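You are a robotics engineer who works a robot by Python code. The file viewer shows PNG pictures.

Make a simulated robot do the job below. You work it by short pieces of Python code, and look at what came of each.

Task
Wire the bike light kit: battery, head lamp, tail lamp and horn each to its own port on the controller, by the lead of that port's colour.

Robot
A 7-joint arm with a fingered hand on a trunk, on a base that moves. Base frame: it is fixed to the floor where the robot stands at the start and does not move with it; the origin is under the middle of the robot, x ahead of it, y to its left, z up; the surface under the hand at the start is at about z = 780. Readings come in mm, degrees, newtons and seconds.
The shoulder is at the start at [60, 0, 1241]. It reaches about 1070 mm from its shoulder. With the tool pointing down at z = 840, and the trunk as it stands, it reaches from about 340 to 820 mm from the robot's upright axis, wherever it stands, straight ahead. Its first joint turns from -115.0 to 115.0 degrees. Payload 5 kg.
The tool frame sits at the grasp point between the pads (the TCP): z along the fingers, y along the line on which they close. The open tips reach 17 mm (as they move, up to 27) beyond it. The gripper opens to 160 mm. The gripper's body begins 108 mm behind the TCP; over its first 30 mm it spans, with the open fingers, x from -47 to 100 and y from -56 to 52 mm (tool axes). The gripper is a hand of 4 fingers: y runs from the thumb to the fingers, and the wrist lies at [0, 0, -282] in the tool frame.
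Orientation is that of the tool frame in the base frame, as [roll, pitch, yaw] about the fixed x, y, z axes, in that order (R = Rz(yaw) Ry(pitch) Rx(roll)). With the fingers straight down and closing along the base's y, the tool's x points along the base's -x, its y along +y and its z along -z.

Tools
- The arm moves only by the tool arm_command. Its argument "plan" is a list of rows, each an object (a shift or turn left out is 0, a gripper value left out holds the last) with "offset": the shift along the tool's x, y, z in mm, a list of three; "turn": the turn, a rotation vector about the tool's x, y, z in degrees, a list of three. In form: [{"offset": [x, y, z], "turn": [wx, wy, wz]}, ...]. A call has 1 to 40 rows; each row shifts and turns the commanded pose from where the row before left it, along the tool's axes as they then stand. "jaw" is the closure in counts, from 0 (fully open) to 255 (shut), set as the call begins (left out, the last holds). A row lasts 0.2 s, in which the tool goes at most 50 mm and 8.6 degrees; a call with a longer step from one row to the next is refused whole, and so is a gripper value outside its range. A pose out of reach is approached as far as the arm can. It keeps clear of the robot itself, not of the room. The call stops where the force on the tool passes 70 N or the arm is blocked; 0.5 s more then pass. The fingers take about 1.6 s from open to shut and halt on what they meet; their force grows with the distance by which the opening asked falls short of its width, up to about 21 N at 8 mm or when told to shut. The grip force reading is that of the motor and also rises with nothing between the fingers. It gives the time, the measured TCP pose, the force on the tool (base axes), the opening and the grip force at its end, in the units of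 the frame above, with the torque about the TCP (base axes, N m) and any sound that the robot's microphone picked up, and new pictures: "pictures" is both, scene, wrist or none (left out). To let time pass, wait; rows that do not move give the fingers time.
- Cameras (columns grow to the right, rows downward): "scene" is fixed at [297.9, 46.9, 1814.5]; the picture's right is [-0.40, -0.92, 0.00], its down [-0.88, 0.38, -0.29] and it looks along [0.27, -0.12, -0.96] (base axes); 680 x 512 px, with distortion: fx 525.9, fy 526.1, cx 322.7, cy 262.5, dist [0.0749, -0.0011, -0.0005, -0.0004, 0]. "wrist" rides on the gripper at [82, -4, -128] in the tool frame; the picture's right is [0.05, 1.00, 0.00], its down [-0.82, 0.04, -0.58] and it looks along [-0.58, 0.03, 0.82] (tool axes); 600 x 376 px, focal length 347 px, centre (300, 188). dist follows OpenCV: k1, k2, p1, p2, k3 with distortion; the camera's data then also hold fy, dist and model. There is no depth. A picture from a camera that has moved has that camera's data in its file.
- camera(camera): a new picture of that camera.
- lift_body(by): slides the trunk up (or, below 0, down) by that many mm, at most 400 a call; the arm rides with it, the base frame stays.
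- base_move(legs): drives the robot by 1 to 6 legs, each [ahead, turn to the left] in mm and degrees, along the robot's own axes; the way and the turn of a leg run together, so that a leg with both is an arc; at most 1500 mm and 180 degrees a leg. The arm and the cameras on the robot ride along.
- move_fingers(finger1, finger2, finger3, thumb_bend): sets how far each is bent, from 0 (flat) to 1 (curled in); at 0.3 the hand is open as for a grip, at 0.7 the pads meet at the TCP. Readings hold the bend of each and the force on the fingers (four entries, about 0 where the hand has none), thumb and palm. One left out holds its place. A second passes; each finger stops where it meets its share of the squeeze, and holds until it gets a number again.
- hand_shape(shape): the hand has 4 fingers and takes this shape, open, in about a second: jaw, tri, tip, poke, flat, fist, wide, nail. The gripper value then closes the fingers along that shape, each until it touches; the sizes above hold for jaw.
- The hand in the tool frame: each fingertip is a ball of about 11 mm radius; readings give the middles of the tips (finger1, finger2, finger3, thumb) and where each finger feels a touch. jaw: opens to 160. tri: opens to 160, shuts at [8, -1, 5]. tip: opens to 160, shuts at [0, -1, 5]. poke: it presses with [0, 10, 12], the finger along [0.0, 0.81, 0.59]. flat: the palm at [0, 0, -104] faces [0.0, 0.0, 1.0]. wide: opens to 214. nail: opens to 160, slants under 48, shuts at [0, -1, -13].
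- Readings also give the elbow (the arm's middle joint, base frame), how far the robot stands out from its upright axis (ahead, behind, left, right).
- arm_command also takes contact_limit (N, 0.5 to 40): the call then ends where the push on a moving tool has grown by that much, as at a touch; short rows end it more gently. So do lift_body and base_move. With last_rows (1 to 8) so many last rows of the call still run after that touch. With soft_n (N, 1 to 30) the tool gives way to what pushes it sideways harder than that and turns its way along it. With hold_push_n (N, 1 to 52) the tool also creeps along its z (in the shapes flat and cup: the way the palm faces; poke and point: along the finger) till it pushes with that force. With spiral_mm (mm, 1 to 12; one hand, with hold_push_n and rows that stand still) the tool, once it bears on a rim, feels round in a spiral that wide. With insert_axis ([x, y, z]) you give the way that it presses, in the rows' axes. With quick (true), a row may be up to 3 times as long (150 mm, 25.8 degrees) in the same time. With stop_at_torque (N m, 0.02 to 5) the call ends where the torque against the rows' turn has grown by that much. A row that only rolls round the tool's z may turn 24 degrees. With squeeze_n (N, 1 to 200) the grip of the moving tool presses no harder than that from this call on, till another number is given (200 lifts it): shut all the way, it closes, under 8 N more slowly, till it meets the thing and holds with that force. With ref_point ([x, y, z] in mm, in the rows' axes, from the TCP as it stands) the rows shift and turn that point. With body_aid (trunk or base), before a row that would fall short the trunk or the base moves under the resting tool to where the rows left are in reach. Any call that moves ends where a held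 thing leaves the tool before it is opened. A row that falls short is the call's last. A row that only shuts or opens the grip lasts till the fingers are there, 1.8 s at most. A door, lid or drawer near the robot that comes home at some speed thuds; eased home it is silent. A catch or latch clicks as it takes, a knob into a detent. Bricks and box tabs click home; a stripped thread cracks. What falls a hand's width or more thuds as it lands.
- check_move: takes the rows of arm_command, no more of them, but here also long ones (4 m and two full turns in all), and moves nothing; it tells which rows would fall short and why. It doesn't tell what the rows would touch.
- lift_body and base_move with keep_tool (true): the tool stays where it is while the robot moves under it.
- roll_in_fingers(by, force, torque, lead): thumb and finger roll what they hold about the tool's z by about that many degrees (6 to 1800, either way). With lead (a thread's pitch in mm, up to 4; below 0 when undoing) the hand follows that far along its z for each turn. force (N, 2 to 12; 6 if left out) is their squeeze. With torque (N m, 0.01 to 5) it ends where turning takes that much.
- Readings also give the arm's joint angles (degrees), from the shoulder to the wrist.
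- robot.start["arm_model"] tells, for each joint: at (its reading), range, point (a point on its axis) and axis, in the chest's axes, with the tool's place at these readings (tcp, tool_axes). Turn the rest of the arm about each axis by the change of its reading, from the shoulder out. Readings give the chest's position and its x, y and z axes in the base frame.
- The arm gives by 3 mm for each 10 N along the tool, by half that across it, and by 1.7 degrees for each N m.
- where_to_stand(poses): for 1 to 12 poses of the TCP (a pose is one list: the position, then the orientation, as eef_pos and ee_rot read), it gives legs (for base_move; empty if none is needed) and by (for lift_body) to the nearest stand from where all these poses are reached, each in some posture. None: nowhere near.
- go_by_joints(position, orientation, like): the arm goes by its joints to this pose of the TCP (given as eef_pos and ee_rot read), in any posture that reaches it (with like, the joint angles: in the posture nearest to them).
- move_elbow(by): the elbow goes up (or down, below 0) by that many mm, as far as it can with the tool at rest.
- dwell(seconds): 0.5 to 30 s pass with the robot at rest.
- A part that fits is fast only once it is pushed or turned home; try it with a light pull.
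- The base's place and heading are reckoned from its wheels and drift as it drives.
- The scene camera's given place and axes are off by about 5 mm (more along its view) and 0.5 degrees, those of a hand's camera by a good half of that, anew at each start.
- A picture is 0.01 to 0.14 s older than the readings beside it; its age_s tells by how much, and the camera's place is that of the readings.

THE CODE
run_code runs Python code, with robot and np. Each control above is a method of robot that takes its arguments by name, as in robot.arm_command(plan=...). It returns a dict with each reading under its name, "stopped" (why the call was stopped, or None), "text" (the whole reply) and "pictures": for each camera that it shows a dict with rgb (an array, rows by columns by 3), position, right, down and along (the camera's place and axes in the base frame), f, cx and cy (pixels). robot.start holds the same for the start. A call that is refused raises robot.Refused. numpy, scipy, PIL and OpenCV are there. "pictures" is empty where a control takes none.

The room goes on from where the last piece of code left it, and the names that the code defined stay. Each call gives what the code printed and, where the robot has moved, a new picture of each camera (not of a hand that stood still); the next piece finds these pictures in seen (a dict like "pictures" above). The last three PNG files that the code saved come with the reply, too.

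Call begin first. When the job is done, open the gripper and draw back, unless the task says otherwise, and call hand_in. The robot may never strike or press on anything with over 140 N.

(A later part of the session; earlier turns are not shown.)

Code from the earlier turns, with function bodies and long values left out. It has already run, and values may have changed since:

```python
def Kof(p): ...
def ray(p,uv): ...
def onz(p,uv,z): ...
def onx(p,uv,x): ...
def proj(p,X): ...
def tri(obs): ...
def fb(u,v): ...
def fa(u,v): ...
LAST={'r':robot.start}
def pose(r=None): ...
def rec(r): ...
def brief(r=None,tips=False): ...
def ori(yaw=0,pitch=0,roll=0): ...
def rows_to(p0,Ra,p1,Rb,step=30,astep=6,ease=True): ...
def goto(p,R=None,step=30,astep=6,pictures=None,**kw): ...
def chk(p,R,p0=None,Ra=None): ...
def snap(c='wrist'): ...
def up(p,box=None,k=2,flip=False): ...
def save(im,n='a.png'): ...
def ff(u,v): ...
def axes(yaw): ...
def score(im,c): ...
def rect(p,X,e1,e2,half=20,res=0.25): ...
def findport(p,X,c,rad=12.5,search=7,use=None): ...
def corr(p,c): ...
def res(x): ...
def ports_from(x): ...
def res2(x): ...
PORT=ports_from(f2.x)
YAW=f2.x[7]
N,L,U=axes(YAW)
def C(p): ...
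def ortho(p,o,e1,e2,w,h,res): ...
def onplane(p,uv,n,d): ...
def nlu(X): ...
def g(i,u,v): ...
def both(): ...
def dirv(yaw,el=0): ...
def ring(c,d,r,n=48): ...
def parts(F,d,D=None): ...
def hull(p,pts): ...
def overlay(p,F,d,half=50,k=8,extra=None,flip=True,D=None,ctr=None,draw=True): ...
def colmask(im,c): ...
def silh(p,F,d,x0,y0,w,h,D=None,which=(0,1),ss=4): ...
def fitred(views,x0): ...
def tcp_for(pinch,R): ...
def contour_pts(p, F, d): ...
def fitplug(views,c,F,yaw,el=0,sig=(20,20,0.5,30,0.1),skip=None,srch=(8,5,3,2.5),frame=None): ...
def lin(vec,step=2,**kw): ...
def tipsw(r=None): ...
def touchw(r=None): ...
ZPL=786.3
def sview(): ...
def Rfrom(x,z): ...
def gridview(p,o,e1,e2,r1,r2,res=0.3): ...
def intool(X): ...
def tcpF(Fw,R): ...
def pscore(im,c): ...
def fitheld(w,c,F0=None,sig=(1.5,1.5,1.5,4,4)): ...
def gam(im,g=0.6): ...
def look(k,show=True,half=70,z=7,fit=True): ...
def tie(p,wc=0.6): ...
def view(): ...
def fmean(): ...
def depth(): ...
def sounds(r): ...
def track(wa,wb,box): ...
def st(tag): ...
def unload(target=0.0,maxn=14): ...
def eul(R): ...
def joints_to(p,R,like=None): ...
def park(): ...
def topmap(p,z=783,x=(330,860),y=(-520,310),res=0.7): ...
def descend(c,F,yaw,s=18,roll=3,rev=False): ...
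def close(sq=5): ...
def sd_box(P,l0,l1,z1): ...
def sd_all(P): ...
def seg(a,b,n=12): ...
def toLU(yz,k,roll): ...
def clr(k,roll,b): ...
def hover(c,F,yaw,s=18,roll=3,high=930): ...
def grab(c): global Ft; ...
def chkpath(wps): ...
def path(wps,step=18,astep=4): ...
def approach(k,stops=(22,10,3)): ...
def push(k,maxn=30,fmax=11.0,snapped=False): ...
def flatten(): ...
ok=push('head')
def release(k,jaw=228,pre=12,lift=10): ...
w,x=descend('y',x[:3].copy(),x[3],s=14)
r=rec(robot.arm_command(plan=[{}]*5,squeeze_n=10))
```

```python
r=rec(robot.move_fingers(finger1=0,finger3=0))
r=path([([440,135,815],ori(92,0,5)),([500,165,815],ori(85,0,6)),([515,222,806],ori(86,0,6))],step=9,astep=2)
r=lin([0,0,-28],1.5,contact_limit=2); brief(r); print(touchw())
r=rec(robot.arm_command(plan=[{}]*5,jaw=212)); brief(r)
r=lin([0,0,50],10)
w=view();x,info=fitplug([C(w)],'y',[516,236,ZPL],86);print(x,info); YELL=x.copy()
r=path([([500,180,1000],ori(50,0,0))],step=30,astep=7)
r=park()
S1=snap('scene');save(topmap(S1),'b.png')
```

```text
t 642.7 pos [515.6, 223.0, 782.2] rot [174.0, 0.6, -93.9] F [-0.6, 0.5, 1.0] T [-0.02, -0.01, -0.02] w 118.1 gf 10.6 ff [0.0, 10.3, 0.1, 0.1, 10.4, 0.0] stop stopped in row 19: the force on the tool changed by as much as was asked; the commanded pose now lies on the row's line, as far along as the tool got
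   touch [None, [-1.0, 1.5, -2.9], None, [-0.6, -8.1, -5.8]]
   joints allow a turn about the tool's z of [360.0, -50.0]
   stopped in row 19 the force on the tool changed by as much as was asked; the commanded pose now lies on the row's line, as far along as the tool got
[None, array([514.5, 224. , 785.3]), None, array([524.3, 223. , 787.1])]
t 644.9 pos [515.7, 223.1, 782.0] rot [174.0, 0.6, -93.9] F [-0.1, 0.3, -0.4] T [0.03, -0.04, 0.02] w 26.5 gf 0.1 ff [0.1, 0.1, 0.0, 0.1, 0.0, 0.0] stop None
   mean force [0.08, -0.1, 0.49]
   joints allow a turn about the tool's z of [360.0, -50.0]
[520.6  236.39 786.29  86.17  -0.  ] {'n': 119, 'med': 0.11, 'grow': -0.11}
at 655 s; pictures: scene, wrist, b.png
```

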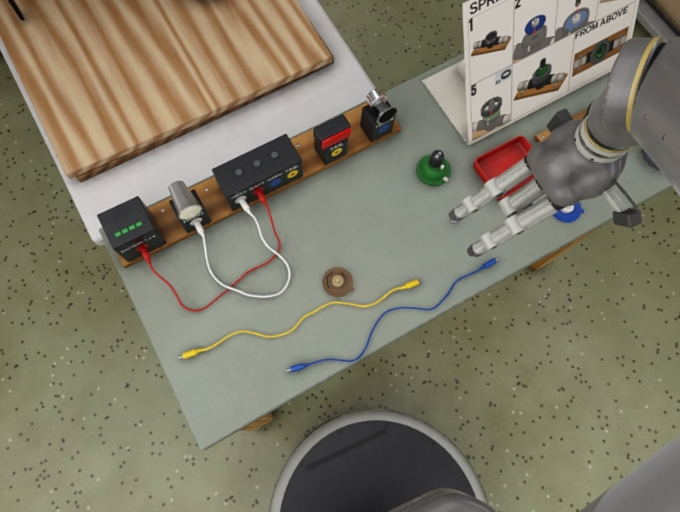

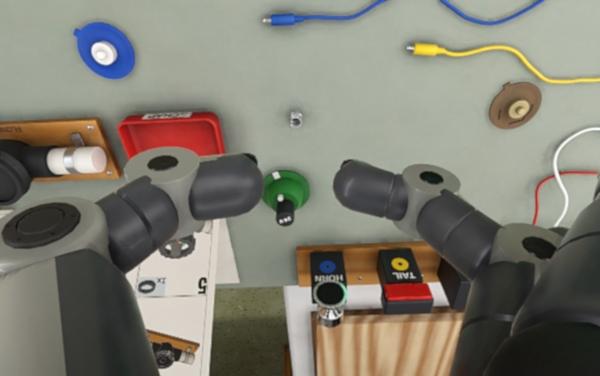

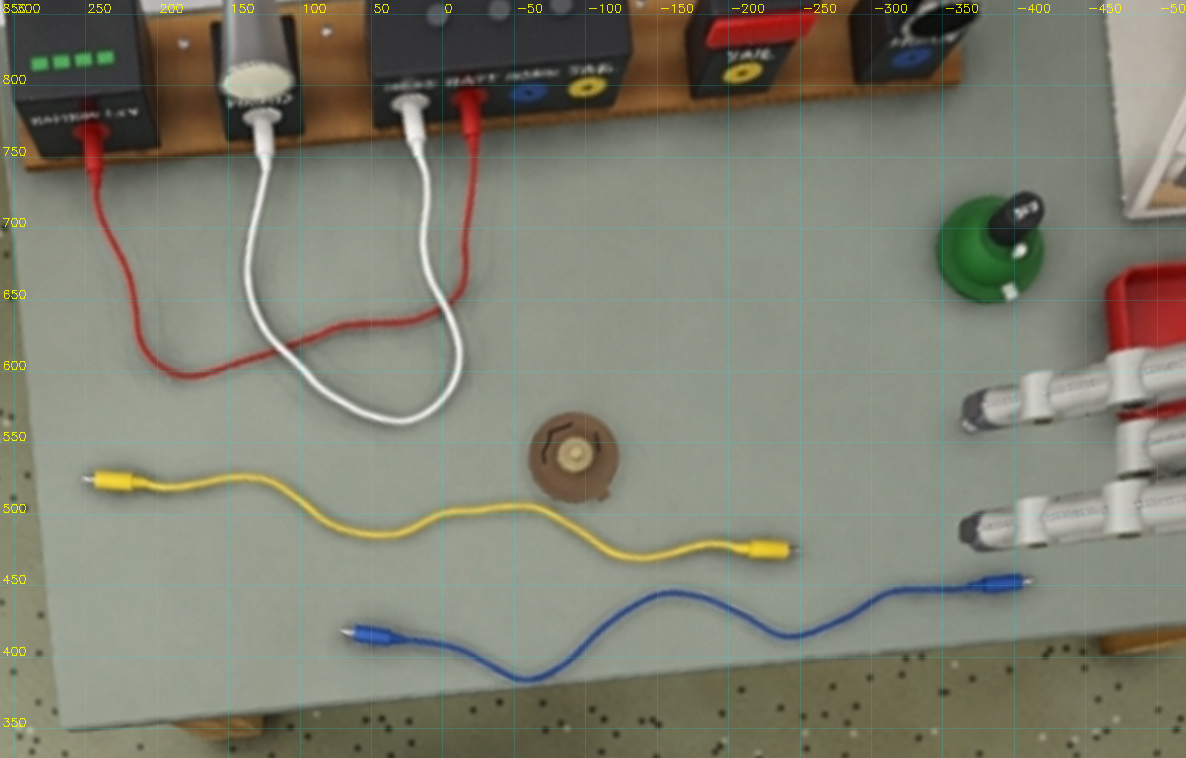

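```python
r=path([([480,-120,1050],ori(10,0,0)),([430,30,960],ori(70,0,2))],step=35,astep=7)
w,x=hover('b',[414,54],80,high=900)
save(overlay(C(w),x[:3],dirv(x[3]),80,5),'b.png')
assert np.linalg.norm(x[:2]-[414,54])<10
w,x=descend('b',x[:3].copy(),x[3],s=19)
save(overlay(C(w),x[:3],dirv(x[3]),100,4),'c.png')
p_,R_=w['tcp'];Fq=R_.inv().apply(x[:3]-p_)
assert -20.5<Fq[0]<-16.3 and abs(Fq[1]+1.5)<2.5 and LAST['r']['eef_pos'][2]<783
wg=grab('b'); flatten()
```

```text
every row is in reach
t 661.8 pos [407.6, 36.3, 821.1] rot [177.1, 0.0, -100.0] F [0.5, -0.7, -0.6] T [0.02, -0.04, 0.03] w 26.6 gf 0.0 ff [0.0, 0.0, 0.1, 0.1, 0.0, 0.0] stop None
  tips [[30.0, 126.0, -15.1], [-0.8, 23.8, -11.3], [-30.5, 121.3, -12.7], [0.1, -26.8, -13.2]] bend [0.02, 0.68, 0.02, 0.53] J [6.5, 44.8, 11.9, 132.2, -53.5, 11.6, -120.3]
   joints allow a turn about the tool's z of [360.0, -70.0]
[413.43  55.96 786.29  81.76  -0.  ] {'n': 118, 'med': 0.06, 'grow': -0.56}
fit [412.8   56.42 786.29  81.96   0.  ] {'n': 136, 'med': 0.1, 'grow': -0.6} corr [-1.76 -0.55  0.  ]
t 667.2 pos [408.1, 36.2, 779.4] rot [177.1, -0.1, -98.2] F [0.9, -0.2, 0.4] T [-0.02, -0.01, 0.01] w 27.0 gf 0.0 ff [0.0, 0.0, 0.1, 0.0, 0.9, 0.1] stop stopped in row 13: the force on the tool changed by as much as was asked; the commanded pose now lies on the row's line, as far along as the tool got
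   touch [None, None, None, [0.0, -26.5, -2.2]]
   joints allow a turn about the tool's z of [360.0, -80.0]
   stopped in row 13 the force on the tool changed by as much as was asked; the commanded pose now lies on the row's line, as far along as the tool got
[None, None, None, array([434.4,  32.4, 780.3])]
[413.1   55.75 786.29  81.77   0.  ] {'n': 141, 'med': 0.11, 'grow': -0.71} F tool [-19.53  -1.44  -6.41]
t 670.9 pos [406.9, 38.0, 779.2] rot [177.1, -0.1, -98.2] F [-0.7, -0.9, 3.9] T [0.01, -0.01, 0.04] w 4.8 gf 5.3 ff [0.0, 6.0, 0.1, 0.0, 6.4, 0.0] stop None
   mean force [-0.15, -0.12, 3.99]
   touch [None, [-0.7, 2.1, -8.6], None, [-0.1, -8.9, -8.1]]
   joints allow a turn about the tool's z of [360.0, -80.0]
t 672.3 pos [408.9, 36.5, 801.1] rot [177.1, -0.1, -98.2] F [0.8, 0.5, 1.1] T [-0.03, -0.02, -0.01] w 4.1 gf 5.3 ff [0.1, 3.7, 0.0, 0.0, 3.8, 0.0] stop None
   touch [None, [-0.3, 3.2, -6.0], None, [-0.2, -6.8, -6.1]]
   joints allow a turn about the tool's z of [360.0, -70.0]
t 674.6 pos [408.9, 36.4, 800.8] rot [177.1, -0.1, -98.2] F [-0.9, 0.2, 0.7] T [0.04, -0.02, -0.01] w 2.1 gf 12.1 ff [0.1, 9.8, 0.0, 0.0, 9.8, 0.1] stop None
   mean force [-0.1, -0.12, 0.18]
   touch [None, [0.8, 3.4, -3.0], None, [-0.5, -7.6, -3.3]]
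t 677.4 pos [408.9, 36.4, 800.8] rot [177.1, -0.1, -98.2] F [0.9, 0.0, 0.5] T [0.0, 0.0, -0.03] w 0.6 gf 20.5 ff [0.0, 17.8, 0.1, 0.0, 17.5, 0.0] stop None
  tips [[29.9, 94.5, 4.7], [0.5, 9.5, -10.9], [-29.7, 95.1, 3.3], [0.2, -15.7, -13.3]] bend [0.27, 0.74, 0.27, 0.59] J [3.5, 48.1, 8.8, 130.7, -55.3, 8.6, -118.3]
   mean force [0.1, 0.15, 0.0]
   touch [None, [-0.7, 3.2, -2.1], None, [0.4, -7.7, -3.1]]
t 681.4 pos [408.9, 36.4, 800.8] rot [177.1, -0.1, -98.2] F [-1.3, -0.4, 1.1] T [0.02, -0.01, 0.03] w 129.6 gf 17.1 ff [0.0, 17.9, 0.0, 0.0, 17.6, 0.0] stop None
  tips [[29.9, 124.8, -15.4], [0.5, 9.5, -10.9], [-30.5, 124.7, -15.7], [0.2, -15.7, -13.3]] bend [0.01, 0.74, 0.0, 0.59] J [3.5, 48.1, 8.8, 130.7, -55.3, 8.6, -118.3]
   mean force [-0.04, -0.04, -0.1]
   touch [None, [0.1, 3.3, -1.3], None, [0.6, -7.9, -2.5]]
held [-19.18  -2.86  -4.46] [-57.29   0.2    1.2 ] {'n': 55, 'med': 0.24, 'grow': -0.59}
bend [0.01, 0.74, 0.0, 0.59] [0.0, 17.9, 0.0, 0.0, 17.6, 0.0]
at 681 s; pictures: scene, wrist, b.png, c.png, a.png
```

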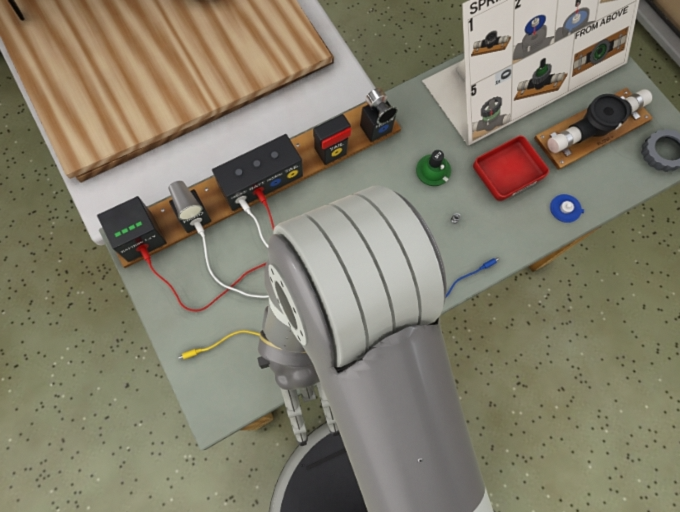

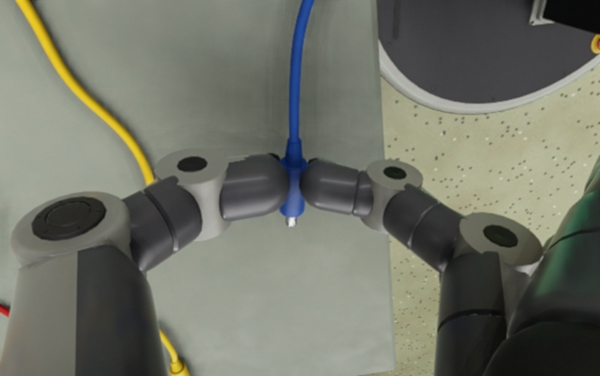

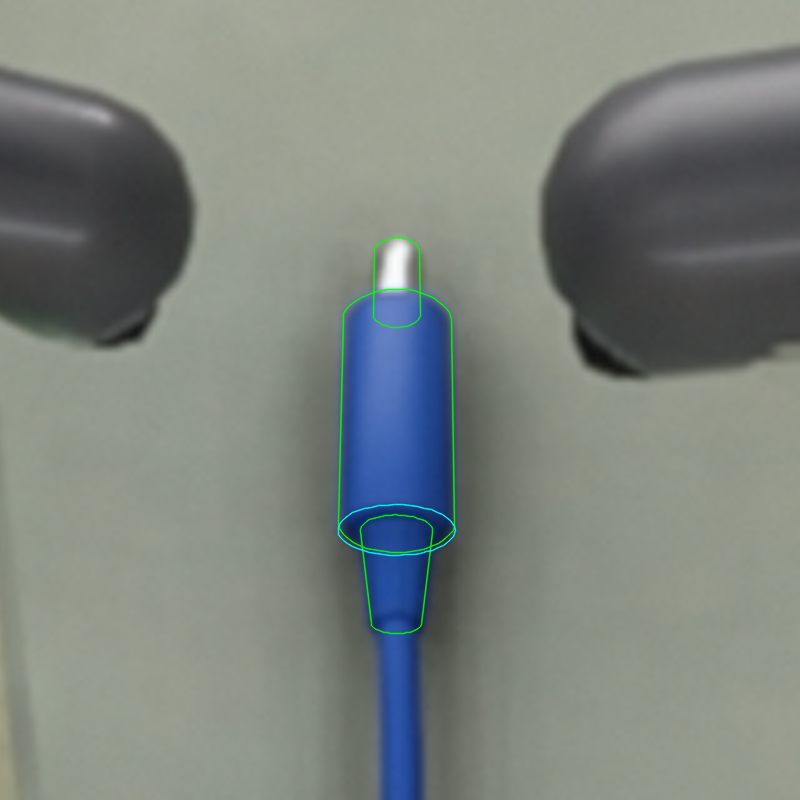

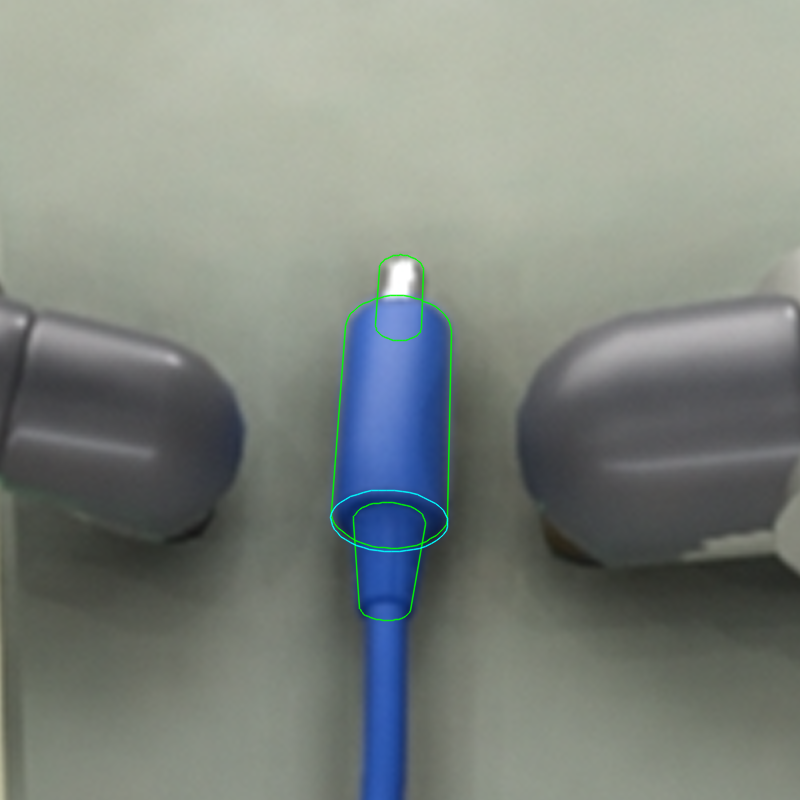

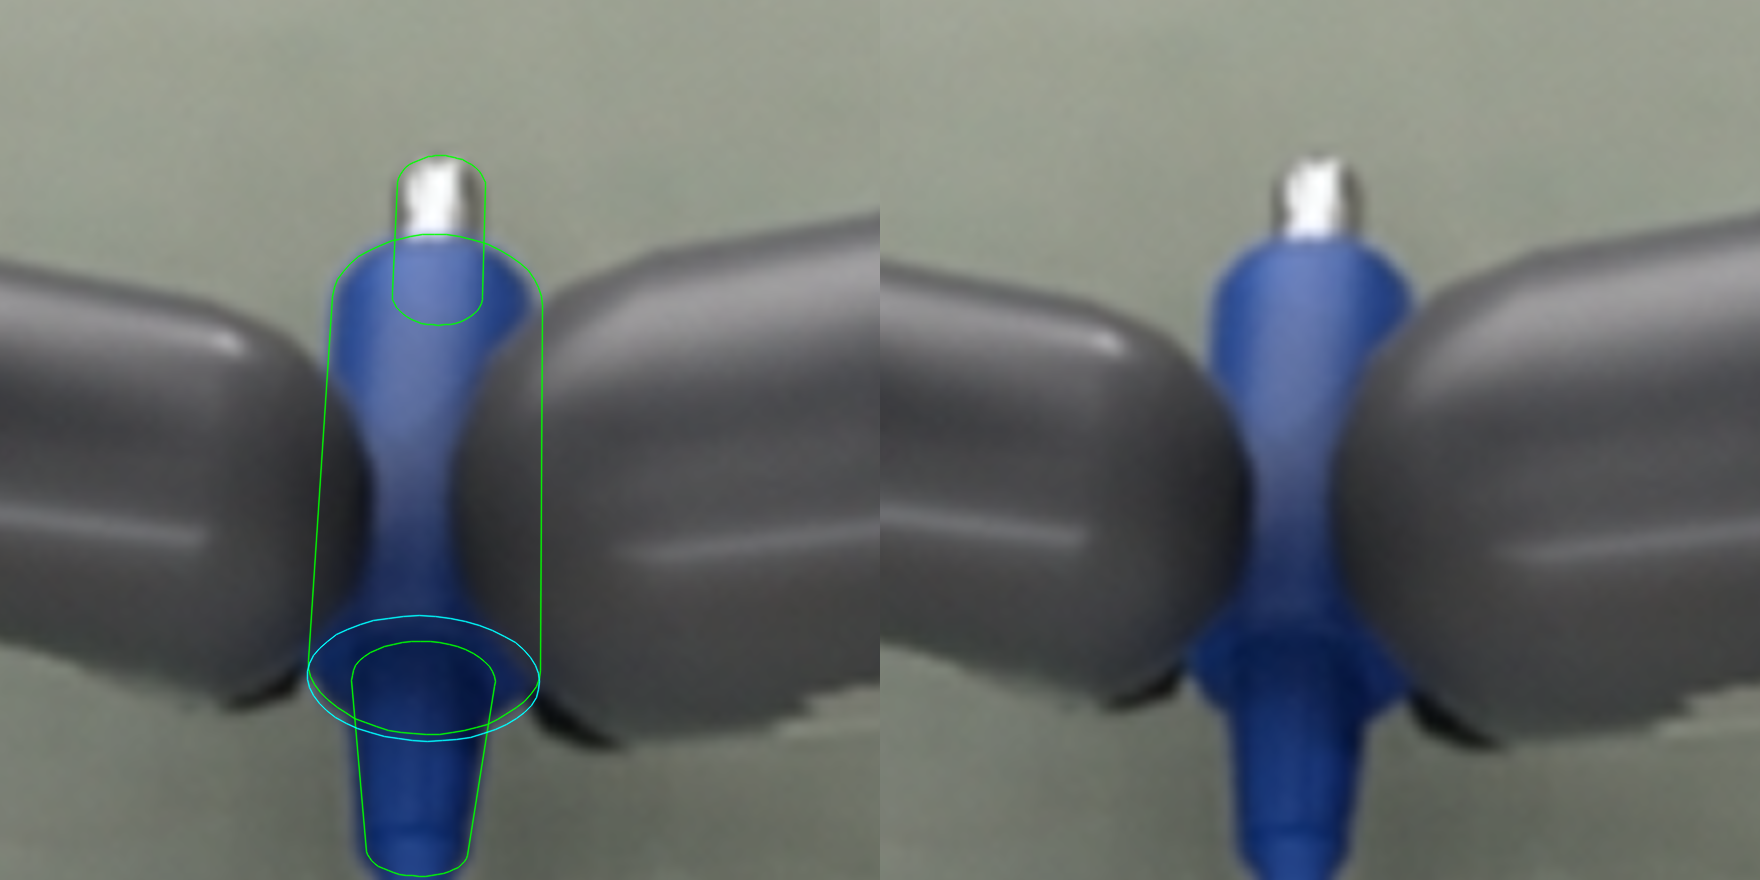

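```python
Ft=np.array([-19.45,-2.8,-4.1])
Ri=ori(YAW,0,28)
W=[([430,20,870],ori(82,0,3)),([475,-50,1015],ori(78,0,3)),([565,-125,1070],ori(60,0,3)),([665,-130,1000],ori(35,0,10)),([698,-85,890],ori(10,0,25)),(tcpF(PORT['cO']-N*50,Ri),Ri)]
print(chkpath(W+[(tcpF(PORT['cO'],Ri),Ri)]))
r=path(W[:3],step=14,astep=3); brief(r,True); s2=snap('scene')
r=path(W[3:5],step=14,astep=3); brief(r,True); s3=snap('scene')
save(np.hstack([up(s,(250,150,560,400),3) for s in (s2,s3)]))
```

```text
every row is in reach
t 687.8 pos [562.9, -125.8, 1068.2] rot [177.0, 0.1, -120.0] F [0.4, 0.1, 0.5] T [-0.03, 0.02, 0.01] w 129.7 gf 18.7 ff [0.1, 18.1, 0.1, 0.0, 19.2, 0.0] stop None
  tips [[29.9, 124.8, -15.4], [0.5, 9.5, -10.9], [-30.5, 124.7, -15.7], [0.2, -15.7, -13.3]] bend [0.01, 0.74, 0.0, 0.59] J [43.1, 30.5, 36.4, 103.9, -37.8, 64.9, -165.7]
   touch [None, [-0.4, 3.0, -3.5], None, [0.3, -7.8, -3.1]]
   joints allow a turn about the tool's z of [360.0, -20.0]
t 692.6 pos [696.2, -85.3, 889.6] rot [155.0, 0.1, -170.1] F [1.0, -0.3, 0.0] T [-0.04, 0.01, 0.02] w 129.7 gf 19.3 ff [0.0, 18.1, 0.0, 0.1, 19.4, 0.0] stop None
  tips [[29.9, 124.8, -15.4], [0.5, 9.5, -10.9], [-30.5, 124.7, -15.7], [0.2, -15.7, -13.3]] bend [0.01, 0.74, 0.0, 0.6] J [32.9, 67.9, 28.9, 66.9, -25.1, 71.3, -134.7]
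   touch [None, [-0.3, 2.9, -3.1], None, [-0.1, -8.2, -3.4]]
   joints allow a turn about the tool's z of [360.0, -50.0]
at 693 s; pictures: scene, wrist, a.png
```

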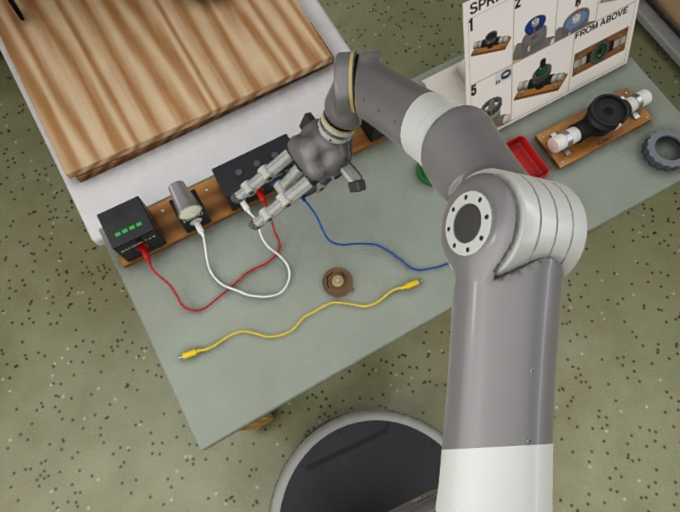

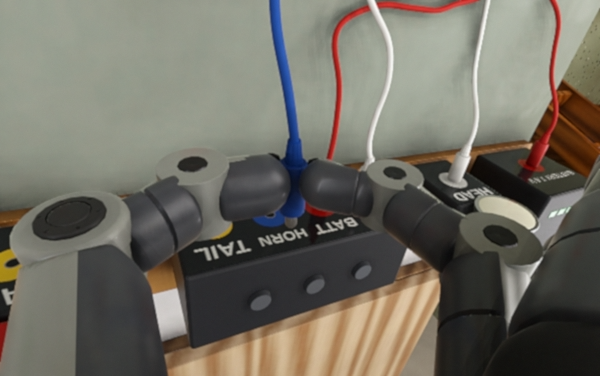

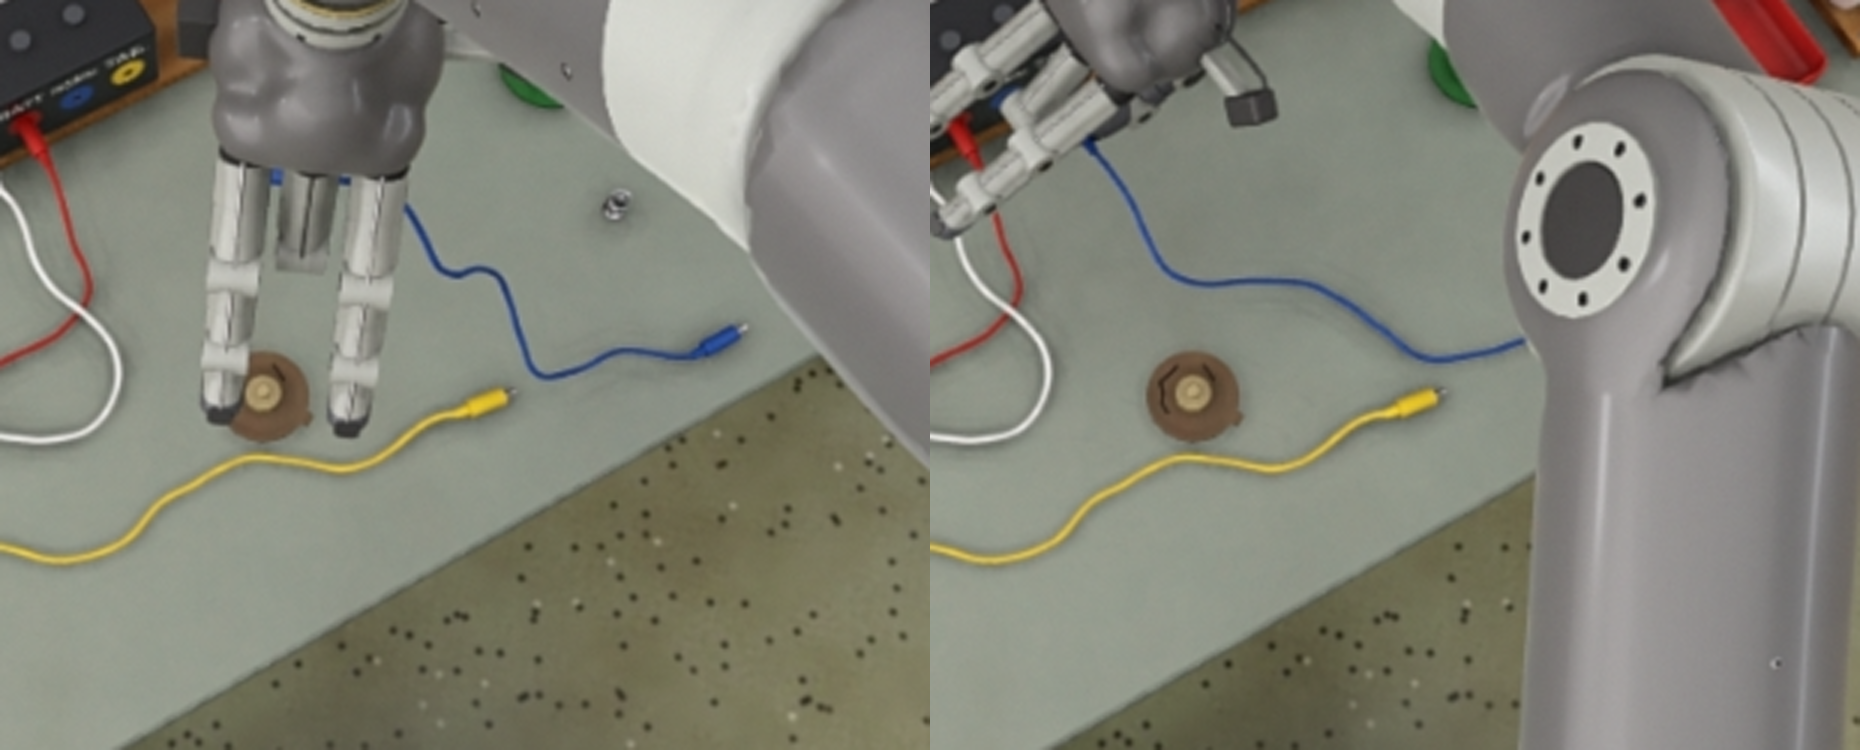

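```python
r=path(W[5:],step=10,astep=3); r=rec(robot.dwell(seconds=0.5)); brief(r,True)
w,e=look('cO',False)
w,e=approach('cO')
```

```text
t 695.4 pos [703.0, -64.2, 827.9] rot [152.1, 0.0, -174.7] F [0.0, -0.7, 0.3] T [-0.01, 0.01, -0.02] w 129.7 gf 18.5 ff [0.0, 18.3, 0.1, 0.1, 19.5, 0.0] stop None
  tips [[29.9, 124.8, -15.4], [0.5, 9.5, -10.9], [-30.5, 124.7, -15.7], [0.2, -15.7, -13.3]] bend [0.01, 0.74, 0.0, 0.6] J [32.2, 75.2, 29.2, 64.1, -22.0, 65.9, -131.3]
   mean force [0.05, -0.2, -0.29]
   touch [None, [0.1, 2.8, -3.2], None, [-0.4, -7.8, -3.9]]
held [-19.77  -2.76  -4.05] [-1.    0.    0.02] {'n': 53, 'med': 0.25, 'grow': -0.67}
port rad 12.78 inl 1.0 port-nominal [-0.    0.12  0.31] port - pin tip (N,L,U) [40.32 -0.4  -1.54]
port rad 12.77 inl 1.0 port-nominal [0.   0.12 0.3 ] port - pin tip (N,L,U) [40.32 -0.4  -1.54]
port rad 12.74 inl 1.0 port-nominal [ 0.   -0.3   0.19] port - pin tip (N,L,U) [21.24  0.31 -0.01]
port rad 12.67 inl 0.93 port-nominal [ 0.   -1.69  0.64] port - pin tip (N,L,U) [8.95 0.   0.16]
port rad 12.71 inl 0.85 port-nominal [ 0.   -0.41 -0.22] port - pin tip (N,L,U) [ 3.15  0.85 -0.06]
port rad 12.78 inl 0.88 port-nominal [ 0.   -0.71 -0.71] port - pin tip (N,L,U) [ 4.14 -0.2  -0.58]
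port rad 12.68 inl 0.89 port-nominal [ 0.   -0.92  1.13] port - pin tip (N,L,U) [ 3.08 -0.66  1.55]
port rad 12.64 inl 0.86 port-nominal [ 0.   -0.18  0.91] port - pin tip (N,L,U) [2.99 0.11 0.09]
t 705.0 pos [737.7, -61.9, 827.9] rot [152.1, 0.0, -174.7] F [0.3, -0.2, -0.4] T [-0.02, -0.02, -0.01] w 129.7 gf 18.4 ff [0.0, 18.2, 0.0, 0.0, 19.5, 0.2] stop None
  tips [[29.9, 124.8, -15.4], [0.5, 9.5, -10.9], [-30.5, 124.7, -15.7], [0.2, -15.7, -13.3]] bend [0.01, 0.74, 0.0, 0.6] J [28.1, 80.0, 28.5, 51.8, -23.8, 73.5, -133.3]
   mean force [-0.19, 0.19, -0.33]
   touch [None, [-0.1, 2.9, -2.7], None, [-0.2, -7.8, -4.1]]
held [-19.87  -2.14  -4.33] [-1.    0.02  0.01] {'n': 47, 'med': 0.19, 'grow': -0.1}
port rad 12.65 inl 0.85 port-nominal [ 0.   -0.19  0.89] port - pin tip (N,L,U) [2.99 0.09 0.06]
at 705 s; pictures: scene, wrist, a.png
```

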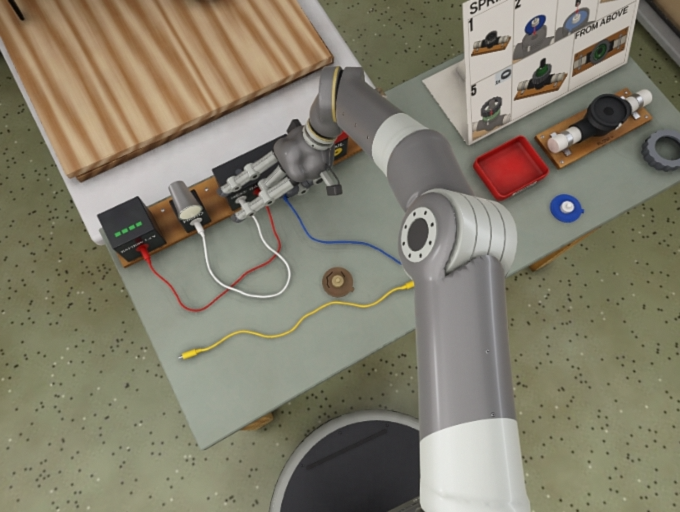

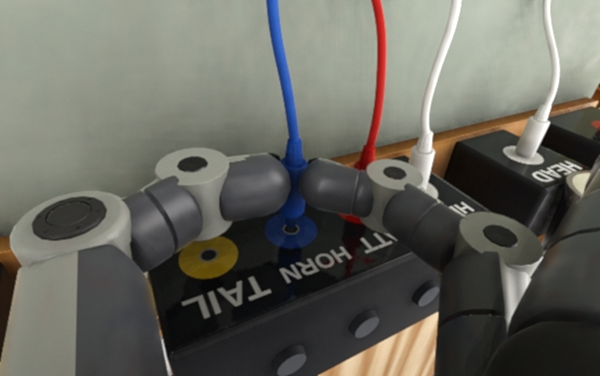

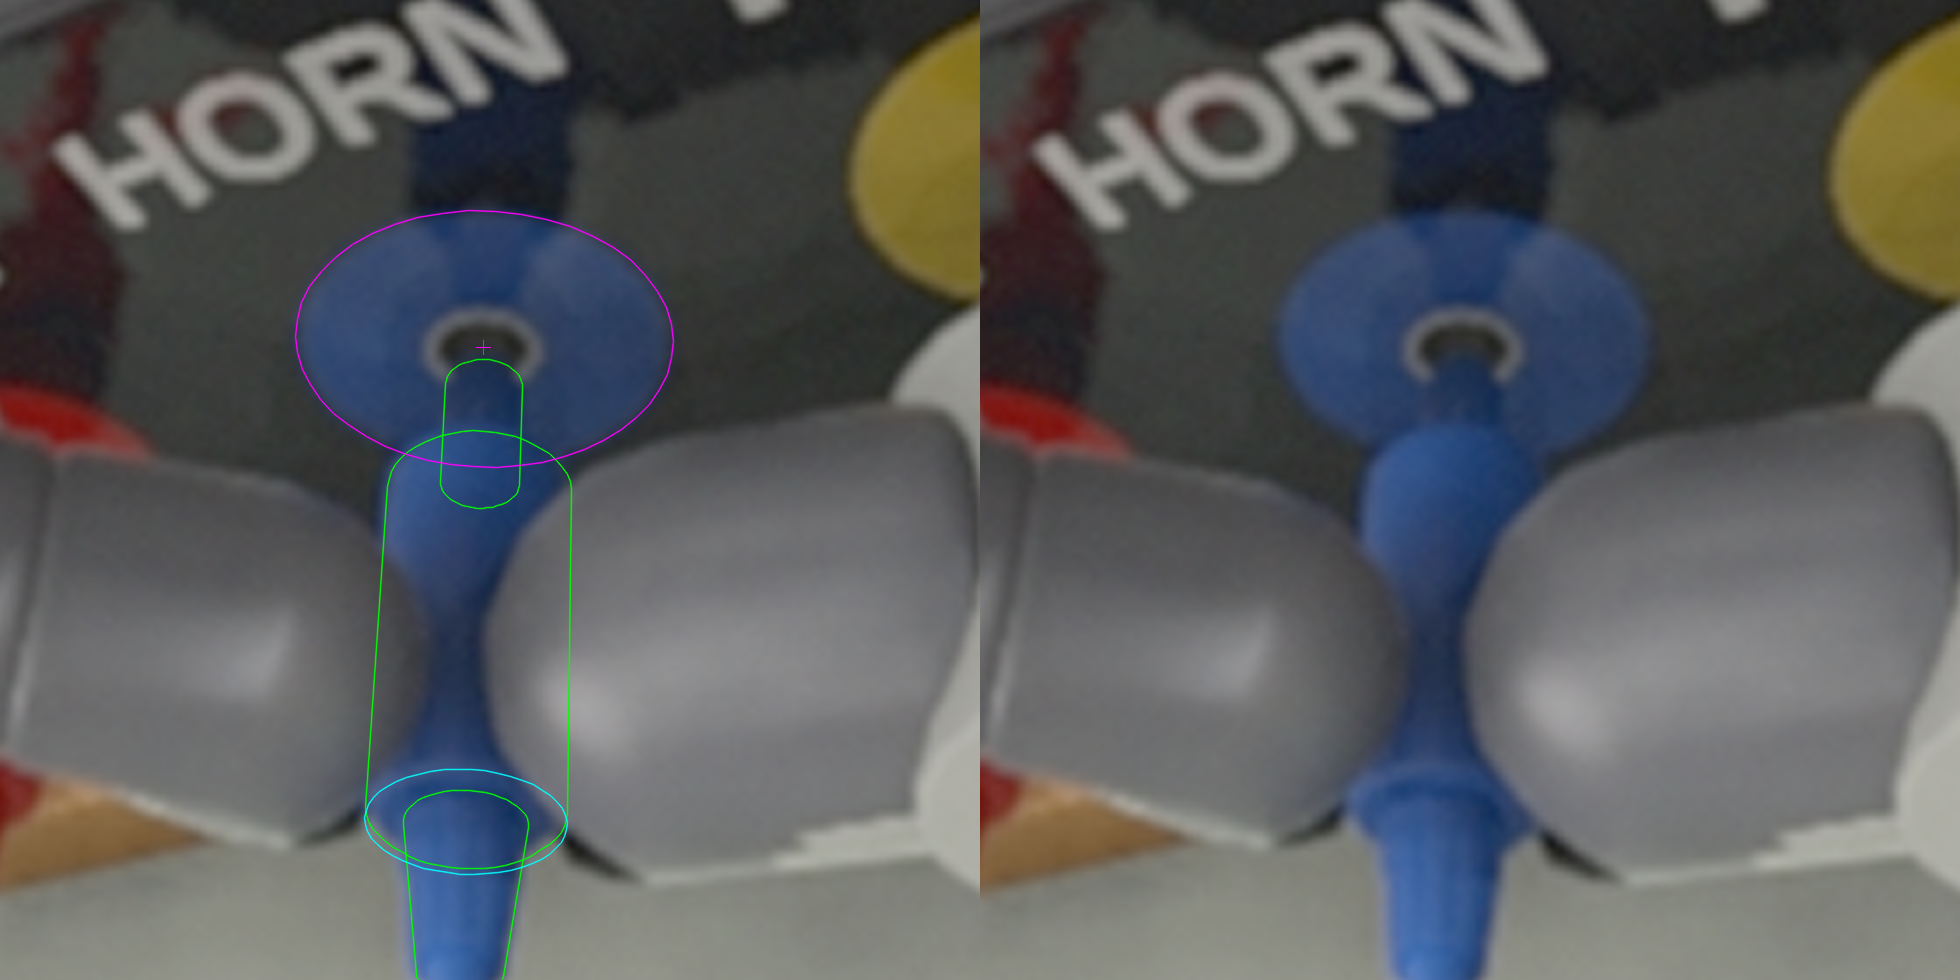

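```python
ok=push('cO');print(ok)
w,e=look('cO',fit=False)
```

```text
0 depth -3.0 F [-0.2  -0.15 -0.2 ] ff [0.1, 18.2, 0.0, 0.1, 19.5, 0.0] slip px [0. 0.] 
1 depth -1.5 F [-0.29  0.37 -0.01] ff [0.1, 18.1, 0.1, 0.1, 19.5, 0.1] slip px [0. 0.] 
2 depth -1.4 F [-0.23 -0.1   0.2 ] ff [0.0, 18.1, 0.1, 0.0, 19.5, 0.1] slip px [0. 0.] 
3 depth -0.0 F [-0.4   0.15 -1.36] ff [0.1, 17.9, 0.0, 0.0, 20.5, 0.0] slip px [-0.2  0. ] 
4 depth 0.1 F [-0.31  0.28 -0.44] ff [0.2, 18.2, 0.1, 0.1, 20.0, 0.0] slip px [-0.2  0. ] 
5 depth 1.2 F [-1.76  0.48 -1.54] ff [0.0, 18.4, 0.0, 0.1, 20.1, 0.0] slip px [ 0.  -0.2] 
6 depth 2.1 F [-2.65  0.39 -0.81] ff [0.1, 18.4, 0.0, 0.0, 20.0, 0.1] slip px [ 0.  -0.2] 
7 depth 2.9 F [-4.53  1.56  0.5 ] ff [0.0, 19.4, 0.0, 0.0, 19.5, 0.1] slip px [ 0.  -0.2] 
8 depth 3.2 F [-5.22  0.32  0.27] ff [0.0, 19.1, 0.0, 0.1, 20.2, 0.0] slip px [ 0.  -0.2] 
9 depth 2.8 F [-5.54  1.07  0.27] ff [0.0, 19.0, 0.1, 0.0, 20.3, 0.0] slip px [ 0.  -0.2] 
10 depth 4.0 F [-7.86  0.91  0.66] ff [0.0, 19.2, 0.0, 0.0, 19.9, 0.0] slip px [ 0.  -0.2] 
11 depth 4.5 F [-8.69 -0.18  0.57] ff [0.0, 19.0, 0.0, 0.0, 20.5, 0.1] slip px [ 0.  -0.2] 
12 depth 4.5 F [-8.98  0.17  0.53] ff [0.0, 19.2, 0.0, 0.1, 20.3, 0.0] slip px [ 0.  -0.4] 
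13 depth 4.6 F [-9.72 -0.05  0.4 ] ff [0.1, 18.8, 0.0, 0.1, 20.5, 0.0] slip px [ 0.  -0.2] 
14 depth 7.9 F [-7.79  0.    0.35] ff [0.0, 18.7, 0.0, 0.0, 20.5, 0.0] slip px [-0.2 -0.2] 
15 depth 7.8 F [-7.56 -0.83 -1.14] ff [0.1, 18.0, 0.0, 0.0, 21.0, 0.0] slip px [-0.4 -0.2] {'heard': 'snap'}
16 depth 7.9 F [-7.86 -0.65  0.1 ] ff [0.0, 18.4, 0.0, 0.0, 20.7, 0.0] slip px [-0.4 -0.2] 
17 depth 8.2 F [-7.96  0.35  0.96] ff [0.0, 18.8, 0.0, 0.0, 19.9, 0.0] slip px [-0.2 -0.2] 
18 depth 9.0 F [-9.21 -0.33  1.09] ff [0.0, 18.8, 0.0, 0.1, 20.3, 0.0] slip px [-0.2 -0.4] 
19 depth 9.1 F [-12.57   0.09   1.7 ] ff [0.0, 19.1, 0.1, 0.0, 19.9, 0.0] slip px [-0.2 -0.6] 
True
port rad 12.25 inl 0.51 port-nominal [ 0.   -0.14  1.02] port - pin tip (N,L,U) [-9.1  -0.23  0.86]
at 728 s; pictures: scene, wrist, a.png
```

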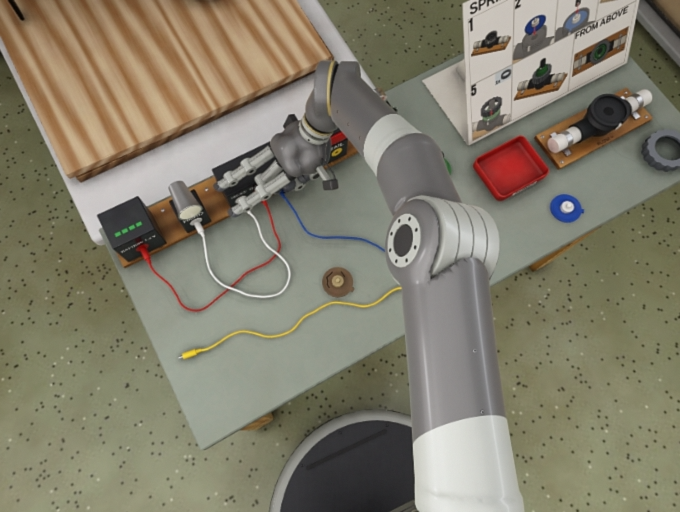

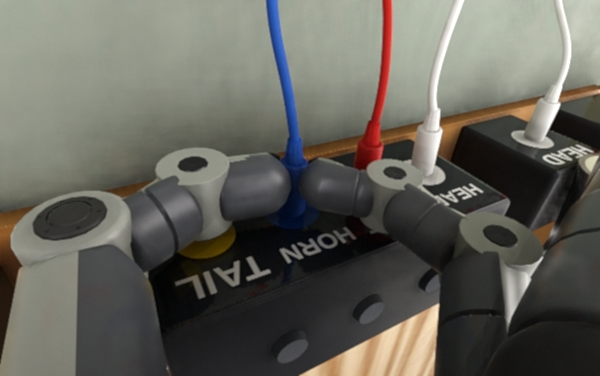

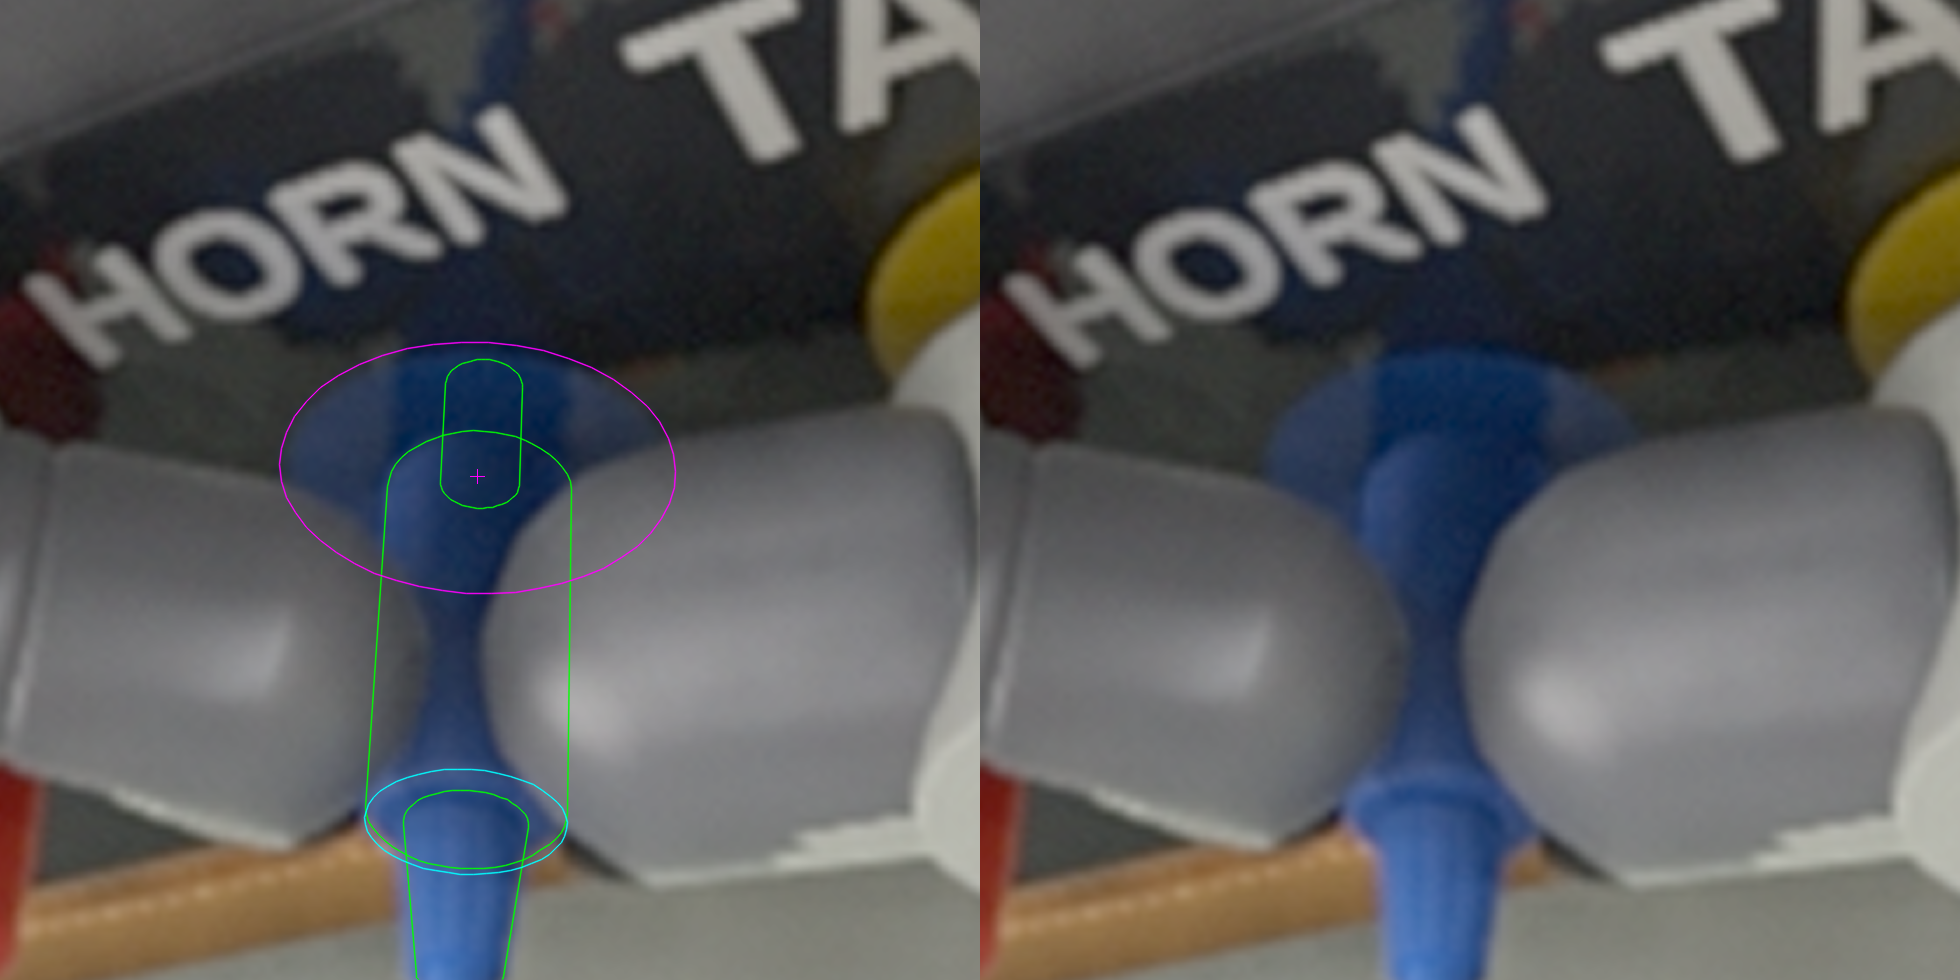

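```python
release('cO',pre=6,lift=13)
r=path([([640,-120,970],ori(0,0,12))],step=25,astep=6)
r=park()
S1=snap('scene');save(topmap(S1),'b.png')
```

```text
unload [-9.    0.24 -0.62] {}
  unload [-8.7   0.67 -0.78] {}
  unload [-6.33  0.06  0.63] {}
  unload [-1.9   0.15  0.02] {}
  unload [ 2.54 -0.62 -1.42] {}
pull [ 2.89 -1.11 -1.7 ]
t 735.9 pos [750.5, -60.6, 826.4] rot [152.1, 0.0, -174.7] F [-0.7, -0.2, -0.1] T [0.0, 0.02, 0.03] w 17.1 gf 0.0 ff [0.0, 0.0, 0.1, 0.1, 0.0, 0.0] stop None
  tips [[29.9, 124.8, -15.4], [0.6, 18.7, -11.8], [-30.5, 124.7, -15.7], [-0.1, -21.9, -13.6]] bend [0.0, 0.71, 0.01, 0.56] J [26.5, 81.9, 28.2, 47.1, -24.5, 76.3, -134.1]
   mean force [1.01, -0.35, -0.4]
   joints allow a turn about the tool's z of [340.0, -40.0]
None [0.0, 0.0, 0.0, 0.0, 0.0, 0.0]
None [0.0, 0.0, 0.1, 0.1, 0.1, 0.0]
None [0.0, 0.0, 0.0, 0.1, 0.0, 0.1]
goto err 3.4 0.5
at 748 s; pictures: scene, wrist, a.png, b.png
```

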